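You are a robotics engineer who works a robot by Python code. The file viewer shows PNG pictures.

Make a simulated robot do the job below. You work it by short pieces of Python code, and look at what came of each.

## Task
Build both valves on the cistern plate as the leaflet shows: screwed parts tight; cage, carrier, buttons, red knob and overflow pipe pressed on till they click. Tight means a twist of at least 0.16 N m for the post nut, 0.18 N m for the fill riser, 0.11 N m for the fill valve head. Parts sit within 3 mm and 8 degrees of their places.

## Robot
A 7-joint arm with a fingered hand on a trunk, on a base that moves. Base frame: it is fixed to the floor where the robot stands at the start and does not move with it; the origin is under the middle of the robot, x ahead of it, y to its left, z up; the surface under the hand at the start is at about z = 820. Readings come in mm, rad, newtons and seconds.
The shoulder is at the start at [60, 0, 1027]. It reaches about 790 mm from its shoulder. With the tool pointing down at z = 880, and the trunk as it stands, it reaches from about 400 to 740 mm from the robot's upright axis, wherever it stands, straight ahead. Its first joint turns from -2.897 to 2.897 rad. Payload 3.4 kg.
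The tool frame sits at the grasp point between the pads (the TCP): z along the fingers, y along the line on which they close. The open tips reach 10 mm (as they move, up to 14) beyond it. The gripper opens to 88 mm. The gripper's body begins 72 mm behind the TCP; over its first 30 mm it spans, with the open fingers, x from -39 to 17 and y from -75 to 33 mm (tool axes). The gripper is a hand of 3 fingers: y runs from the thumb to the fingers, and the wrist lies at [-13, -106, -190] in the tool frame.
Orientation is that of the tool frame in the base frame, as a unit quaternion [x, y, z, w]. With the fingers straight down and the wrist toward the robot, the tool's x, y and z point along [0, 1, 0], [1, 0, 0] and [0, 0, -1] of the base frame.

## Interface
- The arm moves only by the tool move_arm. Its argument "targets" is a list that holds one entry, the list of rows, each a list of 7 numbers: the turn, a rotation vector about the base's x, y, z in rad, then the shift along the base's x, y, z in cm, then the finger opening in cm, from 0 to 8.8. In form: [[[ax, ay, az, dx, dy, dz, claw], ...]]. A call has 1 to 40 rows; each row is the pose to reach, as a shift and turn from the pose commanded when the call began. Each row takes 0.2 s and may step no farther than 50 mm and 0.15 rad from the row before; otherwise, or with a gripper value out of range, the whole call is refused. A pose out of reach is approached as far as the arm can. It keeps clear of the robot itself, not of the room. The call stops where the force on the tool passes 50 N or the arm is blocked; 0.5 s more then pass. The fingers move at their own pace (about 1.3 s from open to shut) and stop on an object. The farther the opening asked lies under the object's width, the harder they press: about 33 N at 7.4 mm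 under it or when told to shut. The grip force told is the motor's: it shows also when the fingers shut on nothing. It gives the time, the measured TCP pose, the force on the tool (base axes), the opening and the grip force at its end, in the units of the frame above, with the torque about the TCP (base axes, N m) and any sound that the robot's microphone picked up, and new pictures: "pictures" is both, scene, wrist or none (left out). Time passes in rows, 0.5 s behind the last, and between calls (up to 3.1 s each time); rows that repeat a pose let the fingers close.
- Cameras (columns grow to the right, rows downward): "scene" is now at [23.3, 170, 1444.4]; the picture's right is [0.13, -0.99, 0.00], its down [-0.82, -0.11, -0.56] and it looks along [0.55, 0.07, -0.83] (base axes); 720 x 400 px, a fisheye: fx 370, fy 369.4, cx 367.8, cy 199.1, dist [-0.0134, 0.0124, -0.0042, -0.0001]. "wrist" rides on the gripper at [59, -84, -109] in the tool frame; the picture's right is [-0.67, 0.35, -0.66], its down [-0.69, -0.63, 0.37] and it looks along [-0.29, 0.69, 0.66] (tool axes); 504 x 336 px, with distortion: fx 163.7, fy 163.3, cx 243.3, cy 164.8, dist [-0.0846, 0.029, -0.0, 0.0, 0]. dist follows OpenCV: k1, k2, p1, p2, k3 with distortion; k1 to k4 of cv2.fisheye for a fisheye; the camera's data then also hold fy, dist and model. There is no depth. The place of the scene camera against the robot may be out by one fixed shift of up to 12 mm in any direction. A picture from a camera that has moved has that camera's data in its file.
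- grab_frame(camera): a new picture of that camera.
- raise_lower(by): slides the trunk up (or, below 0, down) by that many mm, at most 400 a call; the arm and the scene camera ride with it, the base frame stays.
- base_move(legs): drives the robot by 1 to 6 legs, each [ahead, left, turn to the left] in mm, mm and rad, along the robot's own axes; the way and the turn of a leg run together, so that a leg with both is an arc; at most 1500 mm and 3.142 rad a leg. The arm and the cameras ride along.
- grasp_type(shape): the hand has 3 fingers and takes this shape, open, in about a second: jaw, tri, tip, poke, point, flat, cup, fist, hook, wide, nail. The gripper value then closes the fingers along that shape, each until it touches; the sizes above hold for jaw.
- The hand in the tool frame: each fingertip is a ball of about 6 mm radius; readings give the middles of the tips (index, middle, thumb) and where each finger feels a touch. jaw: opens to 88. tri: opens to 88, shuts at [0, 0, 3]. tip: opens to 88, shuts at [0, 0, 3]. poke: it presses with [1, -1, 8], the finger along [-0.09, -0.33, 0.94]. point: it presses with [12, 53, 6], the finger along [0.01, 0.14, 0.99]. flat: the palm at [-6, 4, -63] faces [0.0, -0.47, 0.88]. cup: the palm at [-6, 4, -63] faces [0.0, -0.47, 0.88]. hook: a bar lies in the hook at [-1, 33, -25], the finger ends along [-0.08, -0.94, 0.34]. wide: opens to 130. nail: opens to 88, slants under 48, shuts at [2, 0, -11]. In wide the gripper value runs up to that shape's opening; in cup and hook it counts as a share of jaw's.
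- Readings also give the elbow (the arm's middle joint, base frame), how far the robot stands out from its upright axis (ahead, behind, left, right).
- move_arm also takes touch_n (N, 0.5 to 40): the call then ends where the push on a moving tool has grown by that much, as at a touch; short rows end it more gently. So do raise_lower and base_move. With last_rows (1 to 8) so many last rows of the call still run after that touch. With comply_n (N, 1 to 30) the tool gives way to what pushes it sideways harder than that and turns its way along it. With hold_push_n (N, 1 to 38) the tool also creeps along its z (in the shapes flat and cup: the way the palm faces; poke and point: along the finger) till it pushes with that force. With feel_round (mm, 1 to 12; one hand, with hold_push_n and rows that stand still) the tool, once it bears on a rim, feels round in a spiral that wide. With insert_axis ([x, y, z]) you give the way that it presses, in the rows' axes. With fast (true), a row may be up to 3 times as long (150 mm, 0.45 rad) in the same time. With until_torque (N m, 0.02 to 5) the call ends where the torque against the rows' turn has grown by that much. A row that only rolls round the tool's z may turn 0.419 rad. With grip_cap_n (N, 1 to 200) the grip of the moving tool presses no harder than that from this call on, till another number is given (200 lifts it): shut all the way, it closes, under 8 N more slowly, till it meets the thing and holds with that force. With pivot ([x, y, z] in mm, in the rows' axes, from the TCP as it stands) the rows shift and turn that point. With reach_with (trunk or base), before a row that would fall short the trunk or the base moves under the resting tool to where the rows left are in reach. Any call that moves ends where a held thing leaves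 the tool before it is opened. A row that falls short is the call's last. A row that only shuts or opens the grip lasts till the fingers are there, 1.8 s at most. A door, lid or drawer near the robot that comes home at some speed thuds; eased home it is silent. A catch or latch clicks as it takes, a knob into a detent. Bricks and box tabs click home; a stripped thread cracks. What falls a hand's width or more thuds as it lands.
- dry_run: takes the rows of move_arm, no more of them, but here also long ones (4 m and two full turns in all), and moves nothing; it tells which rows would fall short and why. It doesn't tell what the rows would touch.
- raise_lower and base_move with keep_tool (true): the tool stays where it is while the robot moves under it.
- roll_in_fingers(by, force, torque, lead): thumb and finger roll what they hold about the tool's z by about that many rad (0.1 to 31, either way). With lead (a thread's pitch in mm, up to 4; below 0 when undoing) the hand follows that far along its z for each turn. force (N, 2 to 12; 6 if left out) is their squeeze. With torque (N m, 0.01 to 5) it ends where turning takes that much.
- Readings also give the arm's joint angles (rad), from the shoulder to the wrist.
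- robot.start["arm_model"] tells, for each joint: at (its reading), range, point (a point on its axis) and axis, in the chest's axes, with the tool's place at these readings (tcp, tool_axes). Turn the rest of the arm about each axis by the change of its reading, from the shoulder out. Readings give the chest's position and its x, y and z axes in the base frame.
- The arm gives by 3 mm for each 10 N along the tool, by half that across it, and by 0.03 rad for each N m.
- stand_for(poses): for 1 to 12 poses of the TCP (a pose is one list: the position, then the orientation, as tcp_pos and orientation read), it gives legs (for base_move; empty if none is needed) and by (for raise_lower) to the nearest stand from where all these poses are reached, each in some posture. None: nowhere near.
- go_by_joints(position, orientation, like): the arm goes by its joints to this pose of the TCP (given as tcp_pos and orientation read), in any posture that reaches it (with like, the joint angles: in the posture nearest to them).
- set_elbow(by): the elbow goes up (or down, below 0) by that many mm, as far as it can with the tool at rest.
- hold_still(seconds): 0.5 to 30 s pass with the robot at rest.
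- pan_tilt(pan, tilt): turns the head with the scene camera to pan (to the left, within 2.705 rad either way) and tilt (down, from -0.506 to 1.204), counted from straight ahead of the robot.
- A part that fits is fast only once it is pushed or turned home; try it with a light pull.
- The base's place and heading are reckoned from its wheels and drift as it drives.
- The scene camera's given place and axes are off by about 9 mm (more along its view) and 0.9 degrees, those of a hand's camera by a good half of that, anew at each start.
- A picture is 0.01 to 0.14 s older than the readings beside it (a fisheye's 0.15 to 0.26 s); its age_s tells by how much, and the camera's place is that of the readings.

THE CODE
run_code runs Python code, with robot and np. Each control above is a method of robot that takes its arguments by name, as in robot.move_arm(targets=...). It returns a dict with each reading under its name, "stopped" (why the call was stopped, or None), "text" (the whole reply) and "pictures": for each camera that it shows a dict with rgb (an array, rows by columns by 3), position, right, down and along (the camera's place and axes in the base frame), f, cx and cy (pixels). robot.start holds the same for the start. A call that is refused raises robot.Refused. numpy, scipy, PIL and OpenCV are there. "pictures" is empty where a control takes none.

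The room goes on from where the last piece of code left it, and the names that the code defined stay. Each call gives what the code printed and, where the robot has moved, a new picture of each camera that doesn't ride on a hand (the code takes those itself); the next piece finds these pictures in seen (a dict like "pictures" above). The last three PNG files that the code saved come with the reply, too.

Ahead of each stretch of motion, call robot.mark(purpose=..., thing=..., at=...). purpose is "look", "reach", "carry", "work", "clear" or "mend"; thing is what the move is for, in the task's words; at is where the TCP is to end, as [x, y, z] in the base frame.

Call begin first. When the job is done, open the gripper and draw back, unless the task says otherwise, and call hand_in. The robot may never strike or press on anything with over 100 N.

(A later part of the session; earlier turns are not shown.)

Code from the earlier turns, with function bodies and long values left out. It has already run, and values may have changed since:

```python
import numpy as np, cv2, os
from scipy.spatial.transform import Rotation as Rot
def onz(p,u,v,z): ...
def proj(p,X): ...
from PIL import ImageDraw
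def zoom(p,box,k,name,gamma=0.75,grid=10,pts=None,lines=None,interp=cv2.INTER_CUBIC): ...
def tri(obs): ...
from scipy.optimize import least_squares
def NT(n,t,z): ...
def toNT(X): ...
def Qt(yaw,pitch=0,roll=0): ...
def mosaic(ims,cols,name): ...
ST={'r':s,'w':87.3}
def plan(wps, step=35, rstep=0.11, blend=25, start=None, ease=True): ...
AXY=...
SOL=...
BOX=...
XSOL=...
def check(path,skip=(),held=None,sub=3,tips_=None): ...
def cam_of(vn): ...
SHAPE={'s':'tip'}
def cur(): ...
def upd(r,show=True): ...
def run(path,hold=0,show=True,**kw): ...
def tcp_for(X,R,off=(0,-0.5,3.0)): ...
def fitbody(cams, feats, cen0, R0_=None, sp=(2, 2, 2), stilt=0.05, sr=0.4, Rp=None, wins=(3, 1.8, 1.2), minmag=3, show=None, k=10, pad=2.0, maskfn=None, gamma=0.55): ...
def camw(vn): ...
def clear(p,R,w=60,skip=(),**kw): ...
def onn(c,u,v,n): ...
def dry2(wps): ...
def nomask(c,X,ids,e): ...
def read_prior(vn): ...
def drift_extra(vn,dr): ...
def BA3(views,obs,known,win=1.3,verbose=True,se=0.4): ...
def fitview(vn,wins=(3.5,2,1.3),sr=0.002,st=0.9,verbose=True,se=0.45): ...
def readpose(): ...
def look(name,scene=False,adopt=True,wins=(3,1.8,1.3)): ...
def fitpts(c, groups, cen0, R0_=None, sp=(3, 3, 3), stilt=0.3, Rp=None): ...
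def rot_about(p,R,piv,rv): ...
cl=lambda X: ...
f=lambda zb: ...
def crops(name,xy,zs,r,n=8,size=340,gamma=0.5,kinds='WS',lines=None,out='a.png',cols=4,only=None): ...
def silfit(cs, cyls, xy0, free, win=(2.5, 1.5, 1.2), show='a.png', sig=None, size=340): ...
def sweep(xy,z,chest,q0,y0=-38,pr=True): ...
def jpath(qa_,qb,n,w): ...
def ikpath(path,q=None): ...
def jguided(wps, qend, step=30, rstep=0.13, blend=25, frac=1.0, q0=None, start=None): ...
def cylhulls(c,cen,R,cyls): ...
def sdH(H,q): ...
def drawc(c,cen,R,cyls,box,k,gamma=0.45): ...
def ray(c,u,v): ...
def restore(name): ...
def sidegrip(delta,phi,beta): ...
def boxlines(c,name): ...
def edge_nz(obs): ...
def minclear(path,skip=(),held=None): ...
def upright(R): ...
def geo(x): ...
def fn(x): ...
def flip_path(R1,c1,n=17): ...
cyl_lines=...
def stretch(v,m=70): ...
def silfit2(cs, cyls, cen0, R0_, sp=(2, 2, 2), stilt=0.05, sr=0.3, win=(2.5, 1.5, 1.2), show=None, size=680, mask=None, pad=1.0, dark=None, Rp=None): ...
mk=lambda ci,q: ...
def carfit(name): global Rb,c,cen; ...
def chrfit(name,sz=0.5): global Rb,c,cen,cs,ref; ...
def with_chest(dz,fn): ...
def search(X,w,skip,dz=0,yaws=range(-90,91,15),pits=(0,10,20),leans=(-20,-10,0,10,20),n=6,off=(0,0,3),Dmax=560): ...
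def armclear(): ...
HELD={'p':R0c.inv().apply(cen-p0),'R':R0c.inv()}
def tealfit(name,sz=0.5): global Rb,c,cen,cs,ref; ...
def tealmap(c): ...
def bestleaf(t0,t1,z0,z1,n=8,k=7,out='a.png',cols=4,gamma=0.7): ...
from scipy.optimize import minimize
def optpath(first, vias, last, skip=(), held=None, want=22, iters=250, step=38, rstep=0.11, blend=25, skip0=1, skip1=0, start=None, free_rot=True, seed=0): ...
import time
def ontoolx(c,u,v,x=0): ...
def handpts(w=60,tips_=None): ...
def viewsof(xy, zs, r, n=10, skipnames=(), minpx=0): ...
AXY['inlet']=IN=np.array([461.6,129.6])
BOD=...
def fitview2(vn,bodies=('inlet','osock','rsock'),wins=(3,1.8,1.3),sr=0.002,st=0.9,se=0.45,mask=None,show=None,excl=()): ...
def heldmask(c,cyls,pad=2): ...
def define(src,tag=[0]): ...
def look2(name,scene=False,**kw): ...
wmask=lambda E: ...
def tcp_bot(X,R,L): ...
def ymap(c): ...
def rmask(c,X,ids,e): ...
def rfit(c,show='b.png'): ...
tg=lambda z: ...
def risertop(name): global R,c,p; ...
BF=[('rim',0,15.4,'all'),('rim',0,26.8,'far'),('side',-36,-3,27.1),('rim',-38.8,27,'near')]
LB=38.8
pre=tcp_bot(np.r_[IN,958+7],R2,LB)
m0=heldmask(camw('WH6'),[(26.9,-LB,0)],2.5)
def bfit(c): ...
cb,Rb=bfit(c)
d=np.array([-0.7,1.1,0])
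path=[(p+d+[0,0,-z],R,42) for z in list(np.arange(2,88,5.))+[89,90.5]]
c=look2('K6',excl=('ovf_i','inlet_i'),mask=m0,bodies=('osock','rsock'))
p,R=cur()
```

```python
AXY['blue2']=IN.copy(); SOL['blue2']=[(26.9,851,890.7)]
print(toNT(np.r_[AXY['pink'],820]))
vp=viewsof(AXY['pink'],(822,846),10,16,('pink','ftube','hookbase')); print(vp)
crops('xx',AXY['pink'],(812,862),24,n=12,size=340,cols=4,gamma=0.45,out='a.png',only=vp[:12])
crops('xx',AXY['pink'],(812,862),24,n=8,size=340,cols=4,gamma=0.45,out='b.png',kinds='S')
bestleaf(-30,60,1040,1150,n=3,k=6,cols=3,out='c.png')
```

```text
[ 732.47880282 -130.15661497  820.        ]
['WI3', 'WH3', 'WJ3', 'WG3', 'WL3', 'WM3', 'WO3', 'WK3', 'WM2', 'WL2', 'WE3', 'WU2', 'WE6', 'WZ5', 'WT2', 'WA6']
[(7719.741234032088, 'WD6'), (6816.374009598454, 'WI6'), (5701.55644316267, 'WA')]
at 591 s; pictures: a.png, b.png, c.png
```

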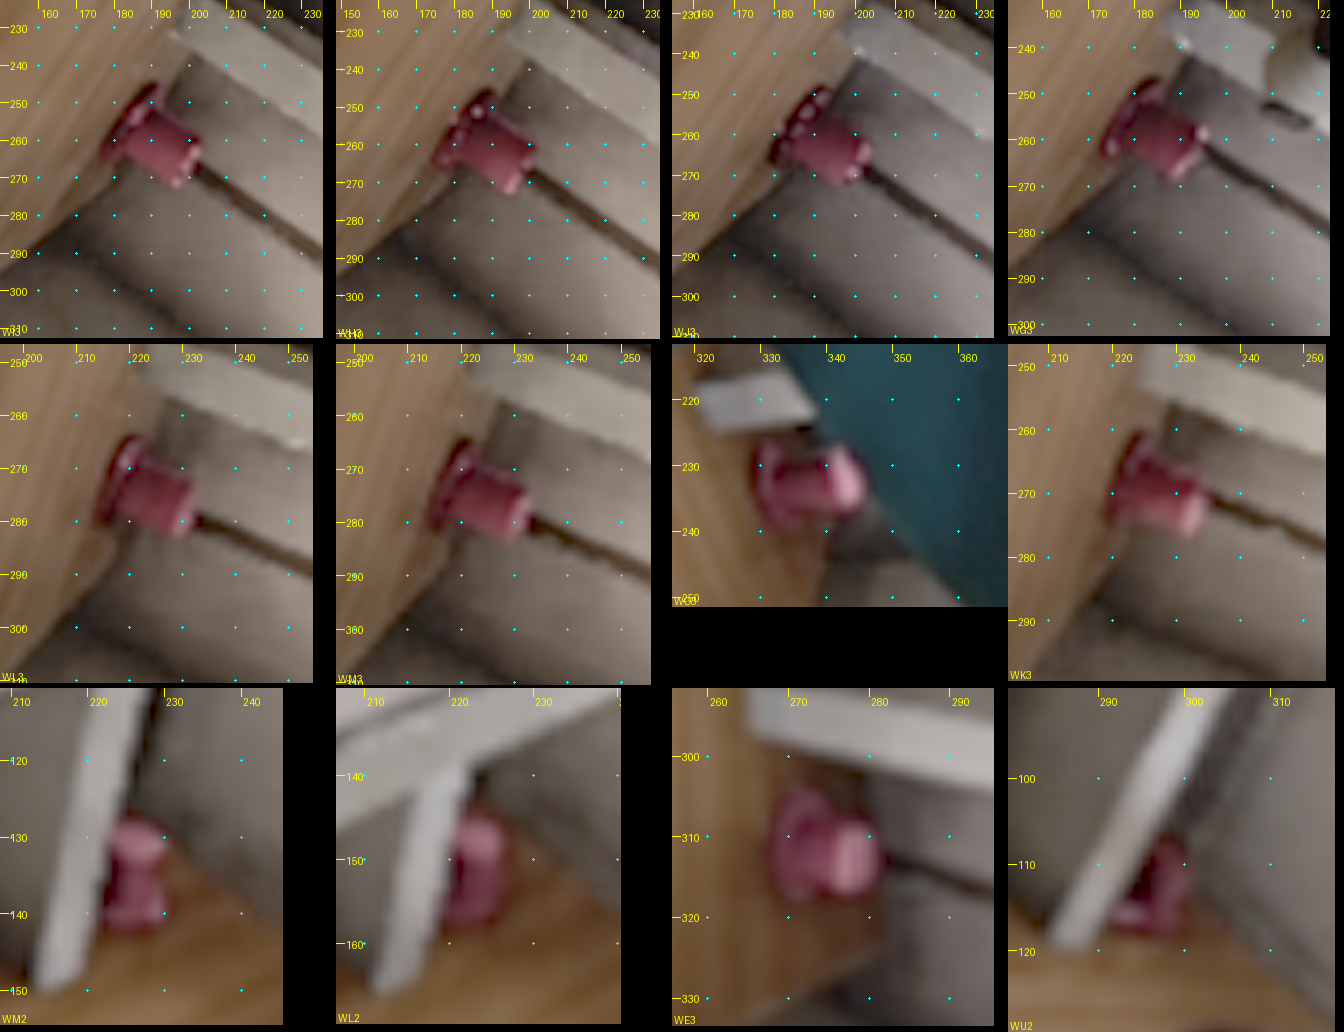

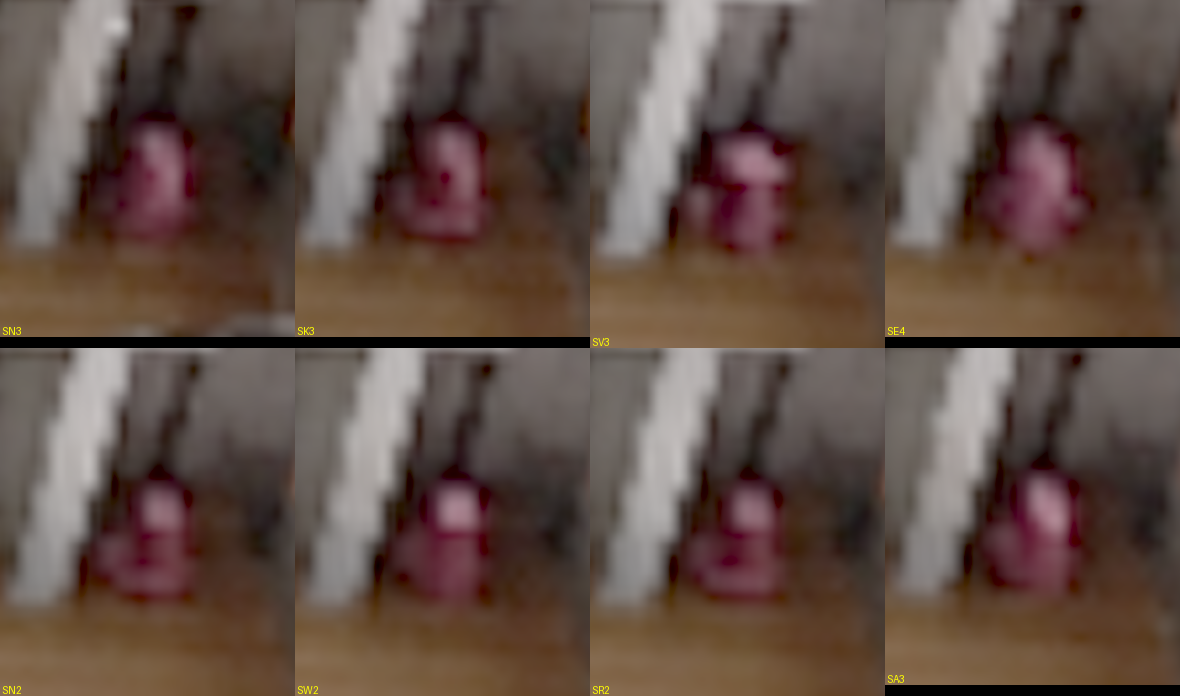

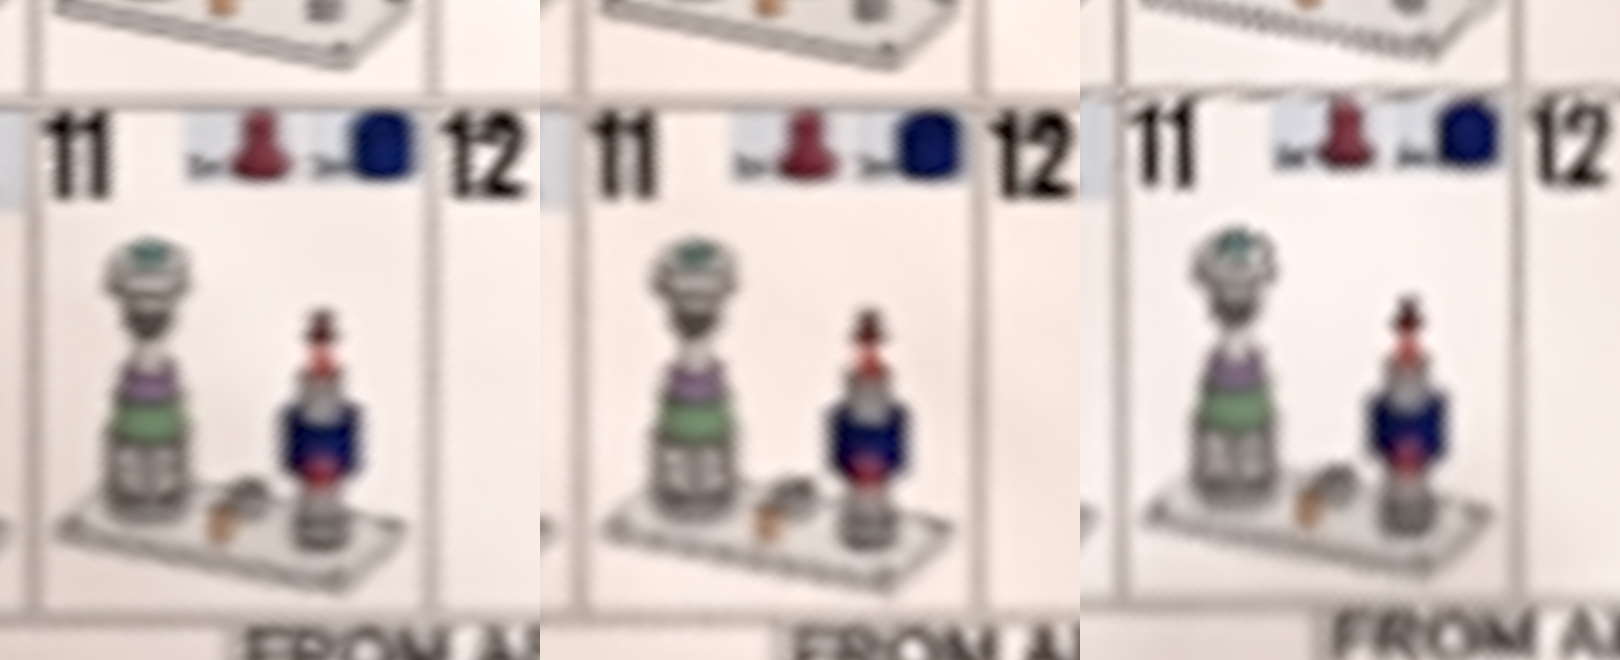

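```python
X0=tri([(camw('WE3'),277.8,312.7),(camw('WK3'),232.5,272.8),(camw('WM2'),226,130.5),(camw('WL2'),223.5,147.5),(camw('WO3'),342.8,232.5),(camw('WI3'),199.5,267.5)]); print(X0,toNT(X0[0]))
cs=[camw(v) for v in ['WI3','WJ3','WL3','WK3','WE3','WO3']]
xy,C=silfit(cs,[[10,819.5,823],[5.8,823,X0[0][2]]],X0[0][:2],[0,2,3,5],show='a.png')
print(toNT(np.r_[xy,0])); print(XSOL['hook2'].round(0)[::4], toNT(XSOL['hook2'][:,:3]).round(0)[::4])
ims=[]
for vn in ['WE3','WL2','WK3','WE6','SE4','WT2']:
    c=cam_of(vn); X=np.array([NT(n,t,z) for n in (670,770) for t in (-90,-180) for z in (820,955)]); uv=proj(c,X); lo=np.maximum(uv.min(0)-5,0); hi=np.minimum(uv.max(0)+5,c['rgb'].shape[1::-1])
    Ls=[]
    for b in ('legR','ledge','shelf'):
        lo_,hi_=[np.array(a,float) for a in BOX[b]]; lo_=np.maximum(lo_,[600,-200,819]); hi_=np.minimum(hi_,[770,-60,960]); Ls+=boxlines(c,lo_,hi_) if 0 else []
        import itertools
        cs8=np.array(list(itertools.product(*zip(lo_,hi_))))
        for i in range(8):
            for j in range(i):
                if (cs8[i]!=cs8[j]).sum()==1: Ls.append(proj(c,np.array([NT(*(cs8[i]+(cs8[j]-cs8[i])*u)) for u in np.linspace(0,1,8)])))
    im=zoom(c,(*lo,*hi),460/(hi-lo).max(),None,gamma=0.55,lines=Ls,grid=20); ImageDraw.Draw(im).text((2,im.height-12),vn,fill=(255,255,0)); ims.append(im)
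mosaic(ims,3,'b.png')
```

```text
(array([745.84926169,  33.06378085, 840.10656855]), [1.4, 0.7, 0.8, 0.5, 2.4, 1.7]) [ 734.87066607 -131.71726883  840.10656855]
  xy [751.96  33.24] cyls [[8.8, 819.5, 821.8], [5.9, 823.0, 840.5]] sd [0.43 0.08 0.16 0.25 0.06 0.14] mad 0.359960955506695
[ 740.87044009 -132.88681808    0.        ]
[[657.  19. 932.   4.]
 [631.  14. 970.  12.]] [[ 645. -126.  932.]
 [ 618. -125.  970.]]
at 591 s; pictures: a.png, b.png
```

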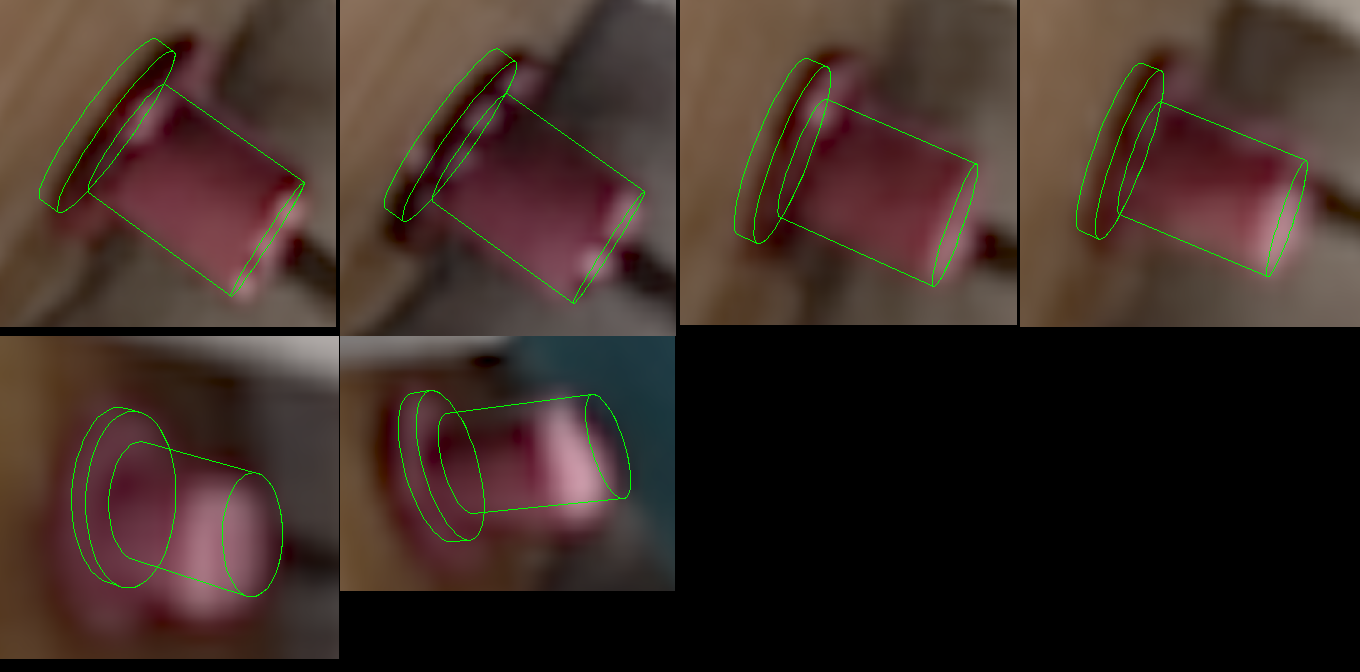

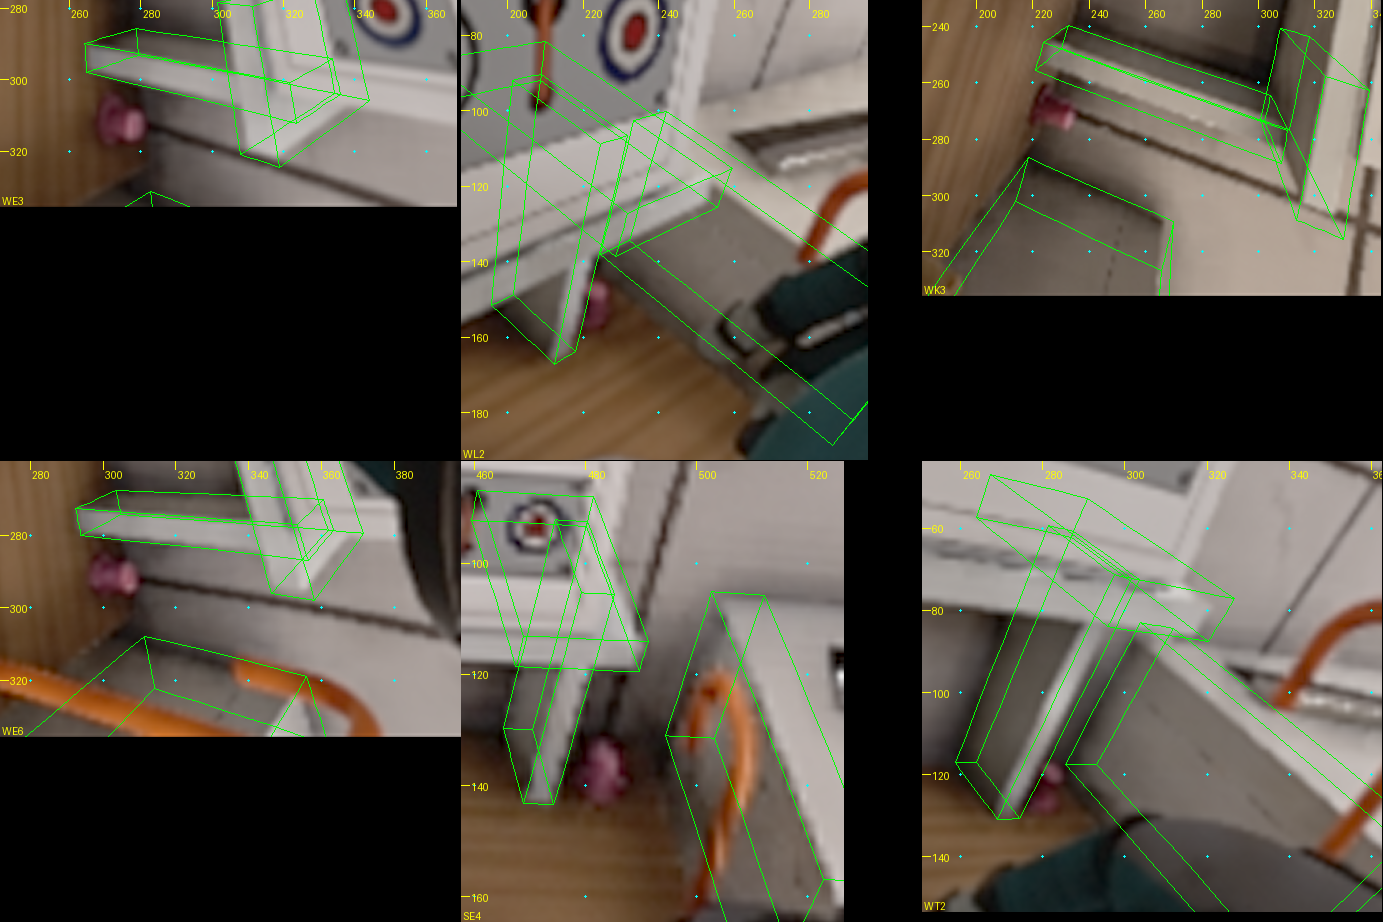

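```python
def pinkcen(c,X,rad=14):
    uv=proj(c,np.array(X)[None])[0]; rgb=np.asarray(c['rgb'],float); y,x=np.mgrid[:rgb.shape[0],:rgb.shape[1]]
    m=(rgb[...,0]+0.6*rgb[...,2]-1.7*rgb[...,1])/(rgb.mean(2)+8); w=np.clip(m-0.25,0,0.3)*(np.hypot(x-uv[0],y-uv[1])<rad)*(rgb[...,2]>rgb[...,1]*0.95)
    return (w*x).sum()/w.sum(),(w*y).sum()/w.sum(),w.sum()/0.3
obs=[]
for vn in ['WE3','WE6','WZ5','WA6','WC6','WB6','WV5','WG3','WK3','WL3','WI3','SE4','SN3','SW5','SF6','SI6']:
    try:
        c=cam_of(vn); u,v,a=pinkcen(c,[748,33,829])
        if a>12: obs.append((vn,c,u,v)); print(vn,round(u,1),round(v,1),round(a),toNT(c['position']).round(0))
    except Exception as e: pass
for sel in (obs,[o for o in obs if o[0][0]=='W'],[o for o in obs if o[0] in('WE3','WE6','WZ5','WA6','WC6','WB6','WV5','SE4','SN3')]):
    X,res=tri([o[1:] for o in sel]); print(toNT(X).round(1),res)
vh=viewsof(np.array([630,14.]),(822,975),35,12,('hookbase','ftube')); print(vh)
crops('xx',np.array([630,14.]),(815,980),38,n=6,size=460,cols=3,gamma=0.55,out='a.png',only=vh[:6])
```

```text
WE3 274.6 311.5 156 [ 425.  -13. 1094.]
WE6 303.4 291.1 136 [ 380.   -7. 1056.]
WZ5 305.6 277.2 102 [ 383.   -5. 1069.]
WA6 302.3 276.4 113 [ 380.   -3. 1062.]
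WC6 298.4 332.1 91 [ 390.  -32. 1060.]
WB6 287.5 332.2 69 [ 406.  -37. 1063.]
WV5 291.0 276.1 114 [ 382.   -7. 1094.]
WG3 184.7 258.8 294 [542. -46. 861.]
WK3 227.8 269.3 141 [482. -22. 878.]
WL3 224.1 274.4 204 [512. -58. 873.]
WI3 191.1 259.4 357 [572. -74. 853.]
SE4 482.9 137.0 90 [ 102.  156. 1438.]
SN3 483.1 136.8 83 [ 103.  156. 1437.]
SW5 476.5 157.7 48 [ 103.  157. 1524.]
SF6 475.4 160.1 85 [ 102.  158. 1524.]
SI6 476.0 159.5 73 [ 102.  157. 1524.]
[ 736.3 -131.9  830.4] [1.3, 1.5, 1.4, 1.2, 2.2, 5.6, 1.6, 2.2, 2.7, 2.3, 1.4, 1.6, 1.3, 6.8, 0.3, 2.6]
[ 732.2 -129.9  831.7] [2.7, 1.7, 1.3, 1.9, 0.6, 3.9, 0.7, 2.6, 2.1, 1.5, 0.5]
[ 733.  -131.   831.3] [1.9, 0.9, 0.5, 1.1, 1.4, 4.8, 0.5, 1.1, 2.1]
['WB', 'W0']
at 591 s; pictures: a.png
```

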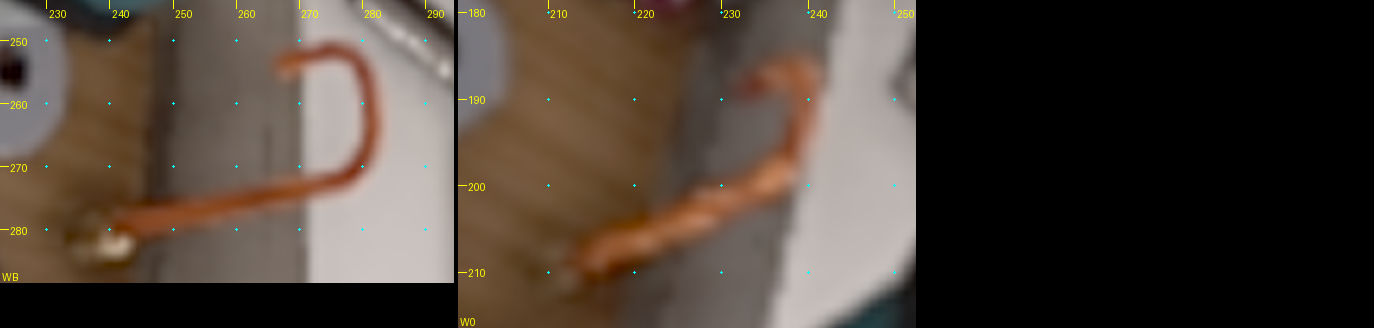

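```python
def hookcurve(x,n=60):
    # base xy, heading, lean x, lean y, span, top z (axis), bend radius, tip z ; foot at z=820
    bx,by,a,lx,ly,S,zt,rb,ztip=x; H=zt-820
    pts=[[0,z] for z in np.linspace(0,H-rb,24)]
    pts+=[[rb-rb*np.cos(t),H-rb+rb*np.sin(t)] for t in np.linspace(0,np.pi/2,8)[1:]]
    pts+=[[u,H] for u in np.linspace(rb,S-rb,5)[1:-1]]
    pts+=[[S-rb+rb*np.sin(t),H-rb+rb*np.cos(t)] for t in np.linspace(0,np.pi/2,8)]
    pts+=[[S,z] for z in np.linspace(H-rb,ztip-820,7)[1:]]
    q=np.array(pts); L=np.c_[q[:,0]*np.cos(a),q[:,0]*np.sin(a),q[:,1]]
    return Rot.from_rotvec([-ly,lx,0]).apply(L)+[bx,by,820]
def orangepts(c,uv,rad):
    rgb=np.asarray(c['rgb'],float); m=(rgb[...,0]-rgb[...,1]*1.62)/(rgb.mean(2)+8); m=(m>0.12)&(rgb[...,1]>rgb[...,2]*1.35)&(rgb[...,0]>35)
    y,x=np.nonzero(m); q=np.c_[x,y].astype(float); from scipy.spatial import cKDTree
    d=cKDTree(uv).query(q)[0]; return q[d<rad]
xh=np.array([604,9,np.radians(10),0.02,0,48,968,15,929.])
names=['WB','WE3','WK3','WL2','WM2','WT2','WE6','WC6','WU2','WF','WK2','SE4','SF6']
from scipy.spatial import cKDTree
def dense(X,k=6): 
    s=np.arange(len(X)); u=np.linspace(0,len(X)-1,len(X)*k); return np.stack([np.interp(u,s,X[:,i]) for i in range(3)],1)
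for rad in (9,6,5):
    D=[]
    for vn in names:
        c=cam_of(vn); X=dense(hookcurve(xh)); dd=X-c['position']; ok=(dd@c['along'])/np.linalg.norm(dd,axis=1)>0.4
        if ok.sum()<10: continue
        q=orangepts(c,proj(c,X[ok&(X[:,2]>835)]),rad)
        if len(q)>25: D.append((vn,c,q[::max(1,len(q)//150)]))
    def f(x):
        X=dense(hookcurve(x),12); o=[]
        for vn,c,q in D:
            uv=proj(c,X); d,i=cKDTree(uv).query(q); t=np.gradient(uv,axis=0); t/=np.linalg.norm(t,axis=1)[:,None]+1e-9
            dep=np.linalg.norm(X[i]-c['position'],axis=1)/c['f']
            o.append(((q-uv[i])[:,0]*t[i,1]-(q-uv[i])[:,1]*t[i,0])*np.minimum(dep,1.2))
        return np.r_[np.concatenate(o),(x[8]-929)]
    so=least_squares(f,xh,loss='soft_l1',f_scale=2.5,x_scale=[1,1,.02,.01,.01,1,1,1,1],diff_step=None,jac=lambda x:np.stack([(f(x+d)-f(x-d))/2/d.max() for d in np.diag([.3,.3,.01,.003,.003,.3,.3,.3,.3])],1)); xh=so.x
print(xh.round(3),[d[0] for d in D])
ims=[]
for vn,c,q in D[:12]:
    X=hookcurve(xh); dd=X-c['position']; ok=(dd@c['along'])/np.linalg.norm(dd,axis=1)>0.4; uv=proj(c,X[ok]); lo=np.maximum(uv.min(0)-10,0); hi=np.minimum(uv.max(0)+10,c['rgb'].shape[1::-1])
    im=zoom(c,(*lo,*hi),345/(hi-lo).max(),None,gamma=0.6,lines=[uv],grid=20); ImageDraw.Draw(im).text((2,im.height-12),vn,fill=(255,255,0)); ims.append(im)
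mosaic(ims,4,'a.png')
```

```text
[604.806  13.058   0.214   0.068  -0.019  46.294 974.809  17.543 929.003] ['WB', 'WE3', 'WL2', 'WM2', 'WT2', 'WE6', 'WU2', 'WK2', 'SE4', 'SF6']
at 591 s; pictures: a.png
```

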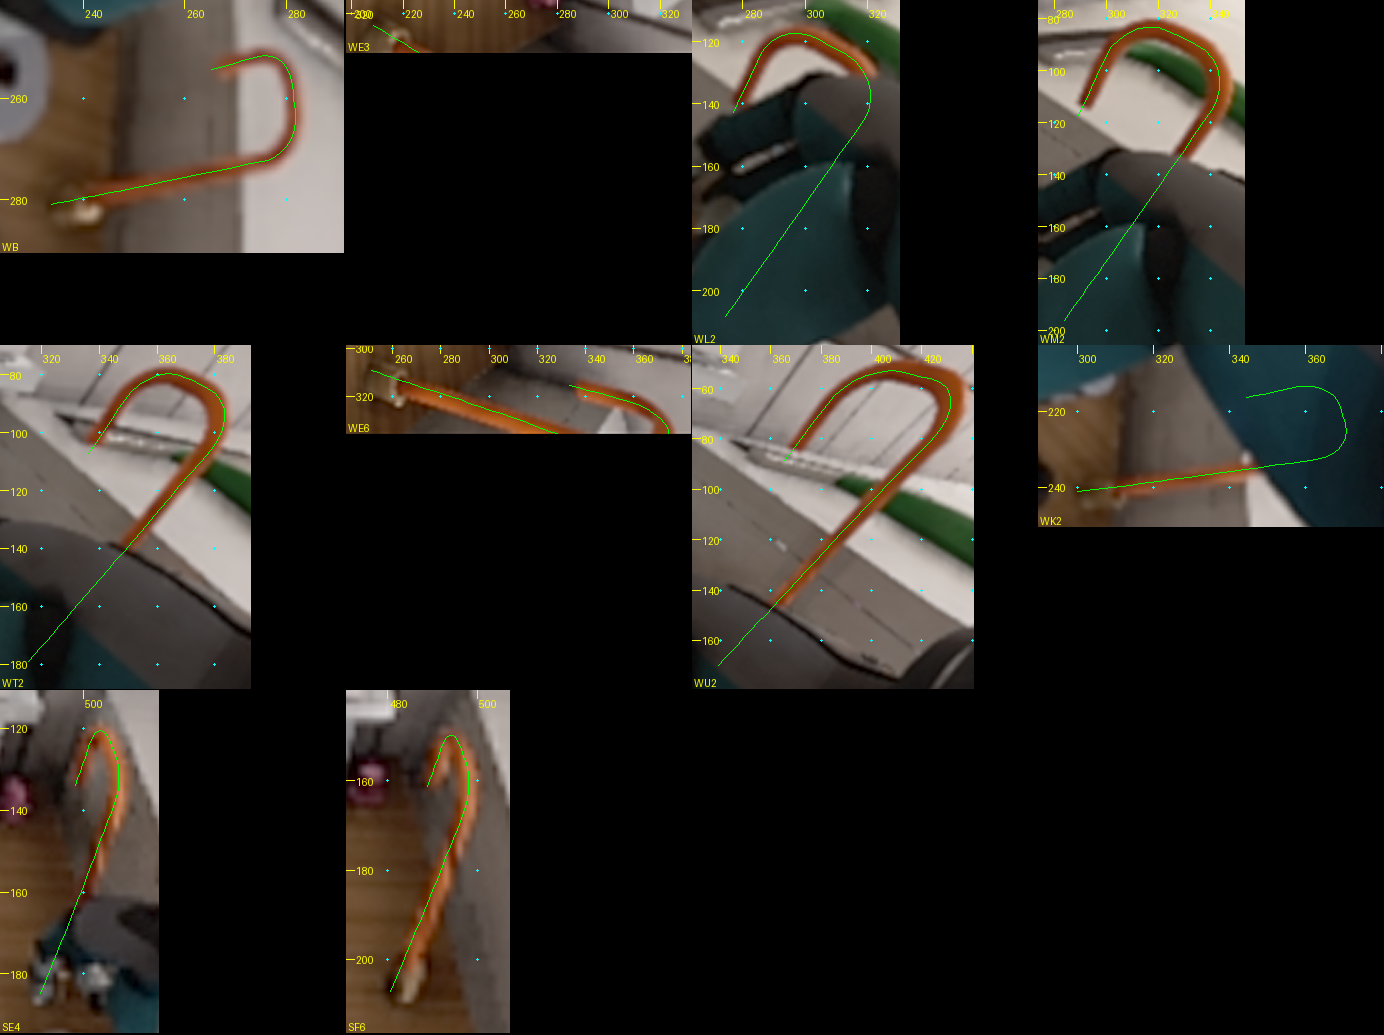

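```python
xh[1]=11.5; xh[8]=931
XSOL['hook2']=np.c_[hookcurve(xh),np.full(len(hookcurve(xh)),5.)]
SOL.pop('hookbase',None); AXY['hsock']=xh[:2].copy(); SOL['hsock']=[(8,820,848)]
AXY['pink']=np.array(NT(735,-131.5,0))[:2]; SOL['pink']=[(10.3,819.5,824),(6,824,841)]
BOX['wallB']=([766,-900,0],[900,500,2000])
print(toNT(hookcurve(xh))[[0,23,32,-1]].round(0))
def clear_fast(X,R,w,off=(-0.2,-0.6,3),skip=('pink',),top=3):
    return clear(tcp_for(X,R,off),R,w,skip=skip,top=top)
SHAPE['s']='tip'; Xp=np.r_[AXY['pink'],836.5]; res=[]
t0=time.time()
for yaw in range(-150,151,10):
    for pit in (-20,-10,0,10,20,30,40):
        for lean in range(-70,81,10):
            R_=Qt(yaw,pit,lean); o,D=clear_fast(Xp,R_,22); res.append((o[0][1],yaw,pit,lean,o,D))
res.sort(key=lambda t:-t[0]); print(time.time()-t0)
for r_ in res[:25]: print(r_)
SHAPE['s']='jaw'
```

```text
[[ 593. -122.  820.]
 [ 601. -126.  957.]
 [ 625. -127.  973.]
 [ 646. -126.  928.]]
25.90102982521057
(2.3, 140, -20, -30, [('shelf', 2.3), ('table', 4.2), ('legR', 5.2)], 649)
(1.8, 130, -20, -30, [('ledge', 1.8), ('legR', 2.9), ('table', 4.2)], 633)
(0.2, -50, 30, 20, [('legR', 0.2), ('table', 1.7), ('hook2', 3.0)], 494)
(-0.8, -50, 40, 20, [('table', -0.8), ('legR', 0.4), ('riser2', 2.7)], 498)
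(-0.8, -40, 40, 10, [('table', -0.8), ('legR', -0.2), ('hook2', 7.5)], 495)
(-0.9, -60, 40, 40, [('table', -0.9), ('legR', 0.3), ('hook2', 1.0)], 497)
(-1.7, -60, 30, 30, [('legR', -1.7), ('table', 1.6), ('shelf', 9.2)], 496)
(-1.8, 10, 10, 10, [('wallB', -1.8), ('shelf', 0.5), ('hook2', 2.2)], 552)
(-2.0, -50, 30, 10, [('legR', -2.0), ('table', 1.7), ('ledge', 3.7)], 510)
(-2.2, -70, 30, 50, [('legR', -2.2), ('table', 1.5), ('shelf', 2.3)], 497)
(-2.2, 10, 20, 0, [('hook2', -2.2), ('legR', 2.0), ('table', 4.3)], 517)
(-2.4, 120, -10, -30, [('shelf', -2.4), ('legR', -0.4), ('ledge', 2.1)], 644)
(-2.4, 130, -10, -30, [('shelf', -2.4), ('wallB', 1.1), ('legR', 2.6)], 663)
(-2.6, 20, 10, 0, [('hook2', -2.6), ('legR', -0.7), ('wallB', 1.3)], 550)
(-3.0, -40, 30, 10, [('hook2', -3.0), ('legR', 0.8), ('table', 1.7)], 495)
(-3.2, 40, 20, 0, [('legR', -3.2), ('shelf', -0.9), ('table', 4.3)], 581)
(-3.2, 120, -20, -30, [('ledge', -3.2), ('legR', -0.4), ('table', 4.2)], 617)
(-3.5, -70, 30, 40, [('legR', -3.5), ('riser2', -1.8), ('table', 1.6)], 501)
(-3.5, 110, -10, -30, [('legR', -3.5), ('shelf', -2.4), ('ledge', -0.8)], 624)
(-3.7, -70, 20, 40, [('ledge', -3.7), ('legR', -3.5), ('shelf', 2.5)], 496)
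(-3.7, -60, 30, 20, [('legR', -3.7), ('table', 1.7), ('ledge', 7.0)], 511)
(-3.8, -90, -20, 70, [('legR', -3.8), ('shelf', -0.4), ('table', 0.6)], 490)
(-3.9, 0, 10, 10, [('hook2', -3.9), ('wallB', -2.3), ('shelf', 0.5)], 536)
(-4.2, -80, 10, 60, [('legR', -4.2), ('shelf', -1.2), ('hook2', 3.8)], 493)
(-4.2, 0, 20, 10, [('shelf', -4.2), ('hook2', 2.7), ('wallB', 4.3)], 517)
at 591 s; pictures: none, as the robot has not moved
```

```python
SHAPE['s']='tip'; BOX['table']=([414,-172,700],[800,402,819.8])
def obj(x,skip,w=20):
    R_=Qt(*x[:3]); o,D=clear_fast(Xp,R_,w,skip=skip,top=4); return o,D
for skip in (('pink','table'),('pink','table','hook2','hsock')):
    print(skip)
    for x0 in [(140,-20,-30),(-50,30,20),(-60,30,30),(-75,20,50),(10,15,5),(40,20,0),(70,15,-15),(110,-5,-30),(-90,-15,70),(-20,35,0),(0,30,0),(-85,5,60)]:
        def f(x):
            o,D=obj(x,skip); tb=clear_fast(Xp,Qt(*x),20,skip=[k for k in list(SOL)+list(BOX)+list(XSOL) if k!='table'],top=1)[0][0][1]
            return -min(o[0][1],tb+5)+0.01*abs(x[1])+max(0,abs(x[1])-35)
        so=minimize(f,x0,method='Nelder-Mead',options=dict(maxfev=120,initial_simplex=np.array(x0)+np.vstack([np.zeros(3),np.eye(3)*7])))
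        print('  ',so.x.round(0),obj(so.x,skip))
SHAPE['s']='jaw'
```

```text
('pink', 'table')
   [140. -20. -28.] ([('shelf', 5.0), ('ledge', 5.0), ('wallB', 5.7), ('legR', 5.7)], 650)
   [-40.  35.  13.] ([('hook2', 2.9), ('legR', 2.9), ('ledge', 8.6), ('shelf', 14.7)], 491)
   [-41.  34.  15.] ([('legR', 2.7), ('hook2', 2.7), ('ledge', 8.5), ('shelf', 13.4)], 491)
   [-55.  23.  27.] ([('hook2', -0.0), ('legR', -0.0), ('shelf', 0.7), ('ledge', 4.1)], 492)
   [11. 16.  3.] ([('wallB', 3.2), ('hook2', 3.2), ('shelf', 4.0), ('legR', 4.3)], 530)
   [30. 14.  7.] ([('wallB', -0.3), ('shelf', -0.3), ('legR', 0.1), ('hook2', 0.4)], 582)
   [31. 16.  5.] ([('legR', -0.2), ('hook2', -0.2), ('shelf', -0.1), ('wallB', 4.0)], 576)
   [133. -27. -34.] ([('ledge', 4.9), ('shelf', 4.9), ('legR', 4.9), ('hook2', 15.5)], 613)
   [-87. -19.  76.] ([('shelf', -2.2), ('legR', -2.2), ('hook2', -2.0), ('hsock', 5.1)], 490)
   [-44.  32.  17.] ([('legR', 2.1), ('hook2', 2.1), ('ledge', 8.1), ('shelf', 10.5)], 491)
   [11. 16.  3.] ([('wallB', 3.1), ('hook2', 3.1), ('shelf', 3.5), ('legR', 4.9)], 531)
   [-83.  -5.  73.] ([('legR', -2.7), ('shelf', -2.7), ('hook2', -1.3), ('hsock', 0.1)], 492)
('pink', 'table', 'hook2', 'hsock')
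   [140. -20. -28.] ([('shelf', 5.0), ('ledge', 5.0), ('wallB', 5.7), ('legR', 5.7)], 650)
   [-29.  30.  12.] ([('ledge', 6.4), ('shelf', 6.4), ('legR', 6.4), ('wallB', 12.9)], 485)
   [-29.  33.  12.] ([('legR', 6.8), ('shelf', 6.8), ('ledge', 9.3), ('wallB', 13.3)], 484)
   [-49.  22.  21.] ([('ledge', 1.1), ('shelf', 1.1), ('legR', 1.2), ('leaf0', 14.8)], 494)
   [15. 16.  3.] ([('wallB', 3.6), ('legR', 3.6), ('shelf', 3.6), ('ledge', 12.2)], 538)
   [14. 16.  2.] ([('wallB', 3.9), ('shelf', 3.9), ('legR', 3.9), ('ledge', 11.6)], 533)
   [16. 15.  3.] ([('shelf', 3.5), ('legR', 3.5), ('wallB', 3.5), ('ledge', 12.4)], 539)
   [133. -27. -34.] ([('ledge', 4.9), ('shelf', 4.9), ('legR', 4.9), ('wallB', 15.9)], 613)
   [-87. -21.  75.] ([('legR', -2.1), ('shelf', -2.1), ('under', 13.4), ('riser2', 21.9)], 489)
   [-24.  33.  11.] ([('shelf', 6.4), ('legR', 6.4), ('ledge', 9.5), ('wallB', 12.8)], 484)
   [-2. 20.  3.] ([('legR', 4.5), ('wallB', 4.5), ('shelf', 4.5), ('ledge', 6.7)], 506)
   [-83.  -5.  73.] ([('legR', -2.7), ('shelf', -2.7), ('riser2', 18.0), ('plate', 21.8)], 492)
at 591 s; pictures: none, as the robot has not moved
```

```python
cs=cam_of('SI6')
for uv in [(516,143),(601,160),(556,157),(571,203)]: print(toNT(onz(cs,*uv,915)).round(0))
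p,R=cur()
side=R.apply([-1,0,0]); side[2]=0; side/=np.linalg.norm(side)
out=p+side*62+[0,0,62]
path=[(p,R,66),(p+[0,0,1],R,68)]
ST['w']=68; path+=plan([(p+side*18+[0,0,12],R,68),(out,Qt(15,8,15),68)],step=30,blend=15,start=(p+[0,0,1],R)); ST['w']=42
cl_,ok=check(path,skip=('blue2',)); print([clear(*a,top=1)[0][0] for a in path]); SHAPE['s']='tip'; print(clear(out,Qt(15,8,15),88)); SHAPE['s']='jaw'
if ok:
    robot.mark(purpose='clear',thing='blue float',at=list(out))
    r=run(path)
    r=robot.grasp_type(shape='tip'); upd(r); SHAPE['s']='tip'; ST['w']=88
    c=look2('L6',excl=('inlet_i',),bodies=('osock','rsock'),scene=True)
    zoom(c,(0,0,504,336),3,'a.png',gamma=0.6,grid=20,lines=cyl_lines(c,np.r_[IN,0],Rot.identity(),[(26.9,851.5,890.3),(14.7,957.7,957.8),(18.8,835.3,835.4),(19.3,831.3,831.4)]))
```

```text
[ 719. -218.  915.]
[ 672. -463.  915.]
[ 676. -319.  915.]
[ 534. -310.  915.]
rows 7 D 310 330 [('riser2', (-0.7, 0)), ('yellow2', (22.8, 0)), ('inlet', (28.9, 0)), ('osock', (41.6, 0)), ('washer2', (41.9, 0))] | every row is in reach
[('riser2', -0.7), ('riser2', -0.7), ('blue2', 6.6), ('blue2', 18.3), ('riser2', 33.6), ('riser2', 41.8), ('riser2', 45.9)]
([('riser2', 50.8), ('blue2', 60.2), ('yellow2', 91.3)], 310)
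t 594.1 stop: None | tcp [492.81542556  79.60187517 948.8       ] ypr [15.06 -7.83 14.94] F [-0.2, 0.5, 0.6] T [0.01, -0.01, -0.02] w 65.9 g 0.1
   > joints allow a turn about the tool's z of: [0.873, -5.411]
   q [2.161, -0.698, 1.943, 2.255, -1.272, -1.131, 1.326] chest z 1112.2 tips [[5.7, 39.5, 3.8], [-8.8, 40.3, 3.0], [1.6, -40.5, 1.5]]
   read-est [-2.1 -0.8  0.4] [-0.0023  0.0022  0.0008]
t 595.0 stop: None | tcp [492.81542556  79.40187517 948.8       ] ypr [15.04 -7.92 15.  ] F [-0.3, 0.0, 0.8] T [0.01, -0.01, 0.04] w 87.9 g 0.0
   q [2.161, -0.698, 1.941, 2.255, -1.272, -1.131, 1.326] chest z 1112.2 tips [[-0.2, 48.8, 2.0], [-6.5, -2.2, -37.0], [-0.3, -50.0, 1.2]]
  WL6 n 106 mad 0.21 rot [ 0.0013  0.0019 -0.0004] tr [ 0.9 -0.9 -1.1] [0.37 0.37 0.47]
  seen [493.4  78.8 947.5] [15.   -7.82 15.1 ] seen-read [ 0.5 -0.6 -1.3]
  seen-est [-1.55 -1.56 -0.86] [0.     0.0036 0.0003]
at 595 s; pictures: scene, a.png
```

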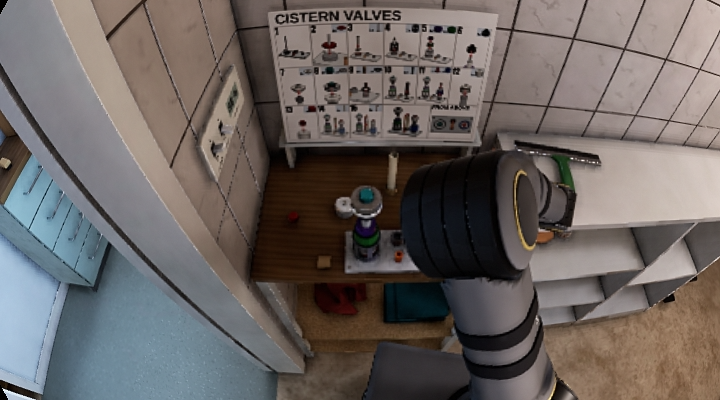

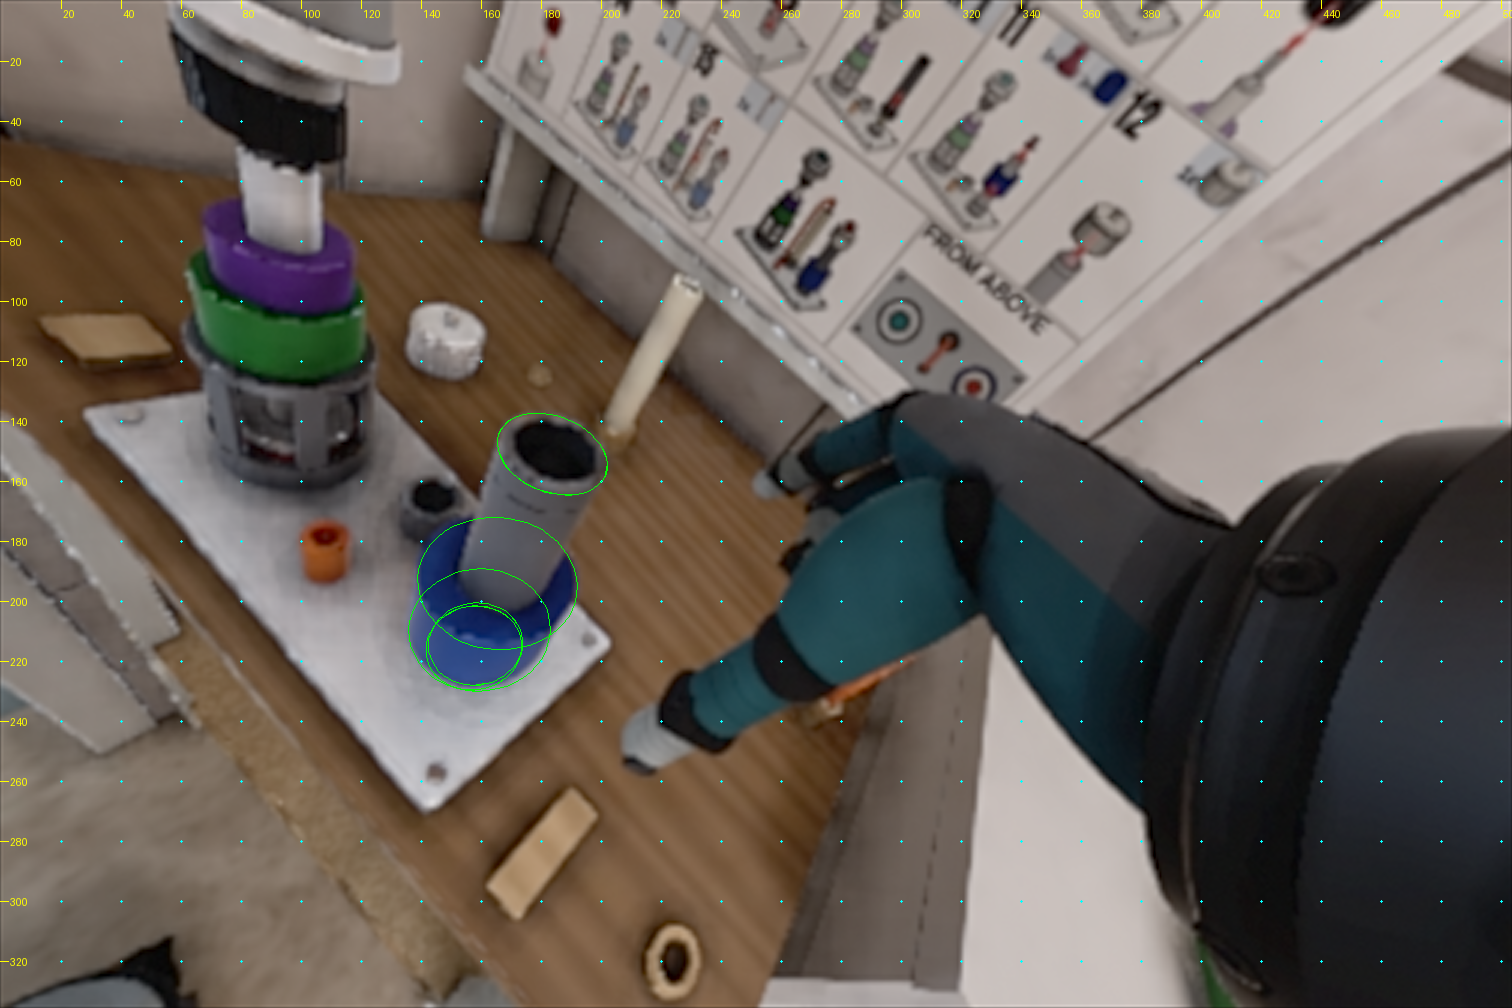

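```python
BOX['squeegee']=([520,-470,900],[737,-210,932]); SOL['riser2']=[(14.7,835,958),(19,835,851.5)]
Xp=np.r_[AXY['pink'],835.5]; OFFT=(-0.2,-0.6,3)
def bestat(z,x0,w=20,skip=('table',),free=(12,12,5,5,5)):
    x0=np.array(x0,float)
    def f(x):
        o,D=clear(tcp_for(NT(x[0],x[1],z),Qt(*x[2:]),OFFT),Qt(*x[2:]),w,skip=skip,top=1); return -min(o[0][1],16)+0.6*np.linalg.norm((x-x0)/free)**2
    so=minimize(f,x0,method='Nelder-Mead',options=dict(maxfev=300,initial_simplex=x0+np.vstack([np.zeros(5),np.diag([5,5,4,4,4])])))
    x=so.x; print(z,x.round(0),clear(tcp_for(NT(x[0],x[1],z),Qt(*x[2:]),OFFT),Qt(*x[2:]),w,skip=skip,top=4)); return x
xg=np.array([735,-131.5,11,16,3.]); print(clear(tcp_for(Xp,Qt(11,16,3),OFFT),Qt(11,16,3),20,skip=('table','pink'),top=6))
WPS=[]; x=xg
for z in (848,865,885,905,930,960,990):
    x=bestat(z,x,skip=('table','pink')); WPS.append((z,x))
```

```text
([('shelf', 2.7), ('wallB', 3.0), ('hook2', 3.6), ('legR', 4.8), ('squeegee', 9.2), ('ledge', 12.9)], 530)
848 [ 734. -129.   10.   15.    5.] ([('wallB', 3.6), ('hook2', 3.6), ('legR', 4.4), ('ledge', 10.4)], 530)
865 [ 741. -135.    9.   22.    2.] ([('hook2', 1.0), ('wallB', 1.0), ('legR', 7.9), ('ledge', 7.9)], 515)
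885 [ 716. -138.    3.    9.    8.] ([('ledge', 16.0), ('wallB', 16.0), ('legR', 16.2), ('hook2', 16.4)], 518)
905 [ 716. -138.    3.    9.    8.] ([('wallB', 16.0), ('ledge', 16.2), ('legR', 16.4), ('shelf', 27.6)], 516)
930 [ 716. -138.    3.    9.    8.] ([('wallB', 16.0), ('ledge', 18.0), ('legR', 19.9), ('hook2', 29.5)], 515)
960 [ 716. -138.    3.    9.    8.] ([('wallB', 16.0), ('ledge', 22.5), ('legR', 29.4), ('leaf2', 36.3)], 515)
990 [ 716. -138.    3.    9.    8.] ([('wallB', 16.0), ('leaf3', 35.0), ('leaf4', 36.2), ('leaf2', 38.8)], 517)
at 595 s; pictures: none, as the robot has not moved
```

```python
def limiting(x,z,w=20):
    R_=Qt(*x[2:]); p_=tcp_for(NT(x[0],x[1],z),R_,OFFT); H=handpts(w); X=p_+R_.apply(H[:,:3]); Sp=XSOL['hook2']
    d=np.linalg.norm(X[:,None]-Sp[None,:,:3],axis=2)-H[:,3:4]-Sp[None,:,3]; i,j=np.unravel_index(d.argmin(),d.shape); return H[i].round(0),toNT(Sp[j,:3]).round(0),d.min().round(1)
from scipy.optimize import differential_evolution
for z in (835.5,843,852,862,874,886):
    lo=max(0,z-835.5)
    bnds=[(735-min(30,lo*1.0)-.01,735+min(5,lo*.3)+.01),(-131.5-min(15,lo*.4)-.01,-131.5+min(10,lo*.4)+.01),(-10,35),(0,25),(-8,15)]
    f=lambda x:-clear(tcp_for(NT(x[0],x[1],z),Qt(*x[2:]),OFFT),Qt(*x[2:]),20,skip=('table','pink'),top=1)[0][0][1]
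    so=differential_evolution(f,bnds,maxiter=18,popsize=9,seed=1,polish=False); x=so.x
    print(z,x.round(0),clear(tcp_for(NT(x[0],x[1],z),Qt(*x[2:]),OFFT),Qt(*x[2:]),20,skip=('table',),top=5)[0],limiting(x,z))
```

```text
835.5 [ 735. -131.   12.   16.    2.] [('pink', 2.6), ('hook2', 3.2), ('wallB', 3.2), ('legR', 3.4), ('shelf', 3.9)] (array([  12.,  -60., -129.,   10.]), array([ 647., -126.,  945.]), np.float64(3.2))
843 [ 730. -134.    2.   14.    9.] [('pink', 2.7), ('wallB', 5.4), ('hook2', 5.6), ('shelf', 5.8), ('squeegee', 10.4)] (array([  40.,  -82., -124.,    9.]), array([ 601., -126.,  951.]), np.float64(5.6))
852 [ 724. -127.    3.    0.    7.] [('wallB', 3.6), ('hook2', 3.8), ('legR', 4.1), ('pink', 6.2), ('ledge', 8.1)] (array([  25.,  -76., -128.,    9.]), array([ 638., -127.,  970.]), np.float64(3.8))
862 [ 716. -128.   -1.    0.   13.] [('hook2', 9.5), ('wallB', 10.8), ('legR', 12.1), ('shelf', 14.4), ('ledge', 14.4)] (array([  30.,  -78., -127.,    9.]), array([ 635., -127.,  972.]), np.float64(9.5))
874 [ 707. -135.    1.    1.    9.] [('ledge', 15.2), ('legR', 15.2), ('shelf', 15.4), ('hook2', 16.4), ('wallB', 20.7)] (array([   4.,  -40., -112.,   17.]), array([ 642., -127.,  968.]), np.float64(16.4))
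886 [ 709. -139.    3.    7.    8.] [('shelf', 18.4), ('ledge', 18.4), ('legR', 18.5), ('hook2', 19.0), ('wallB', 22.1)] (array([   4.,  -40., -112.,   17.]), array([ 638., -127.,  970.]), np.float64(19.0))
at 595 s; pictures: none, as the robot has not moved
```

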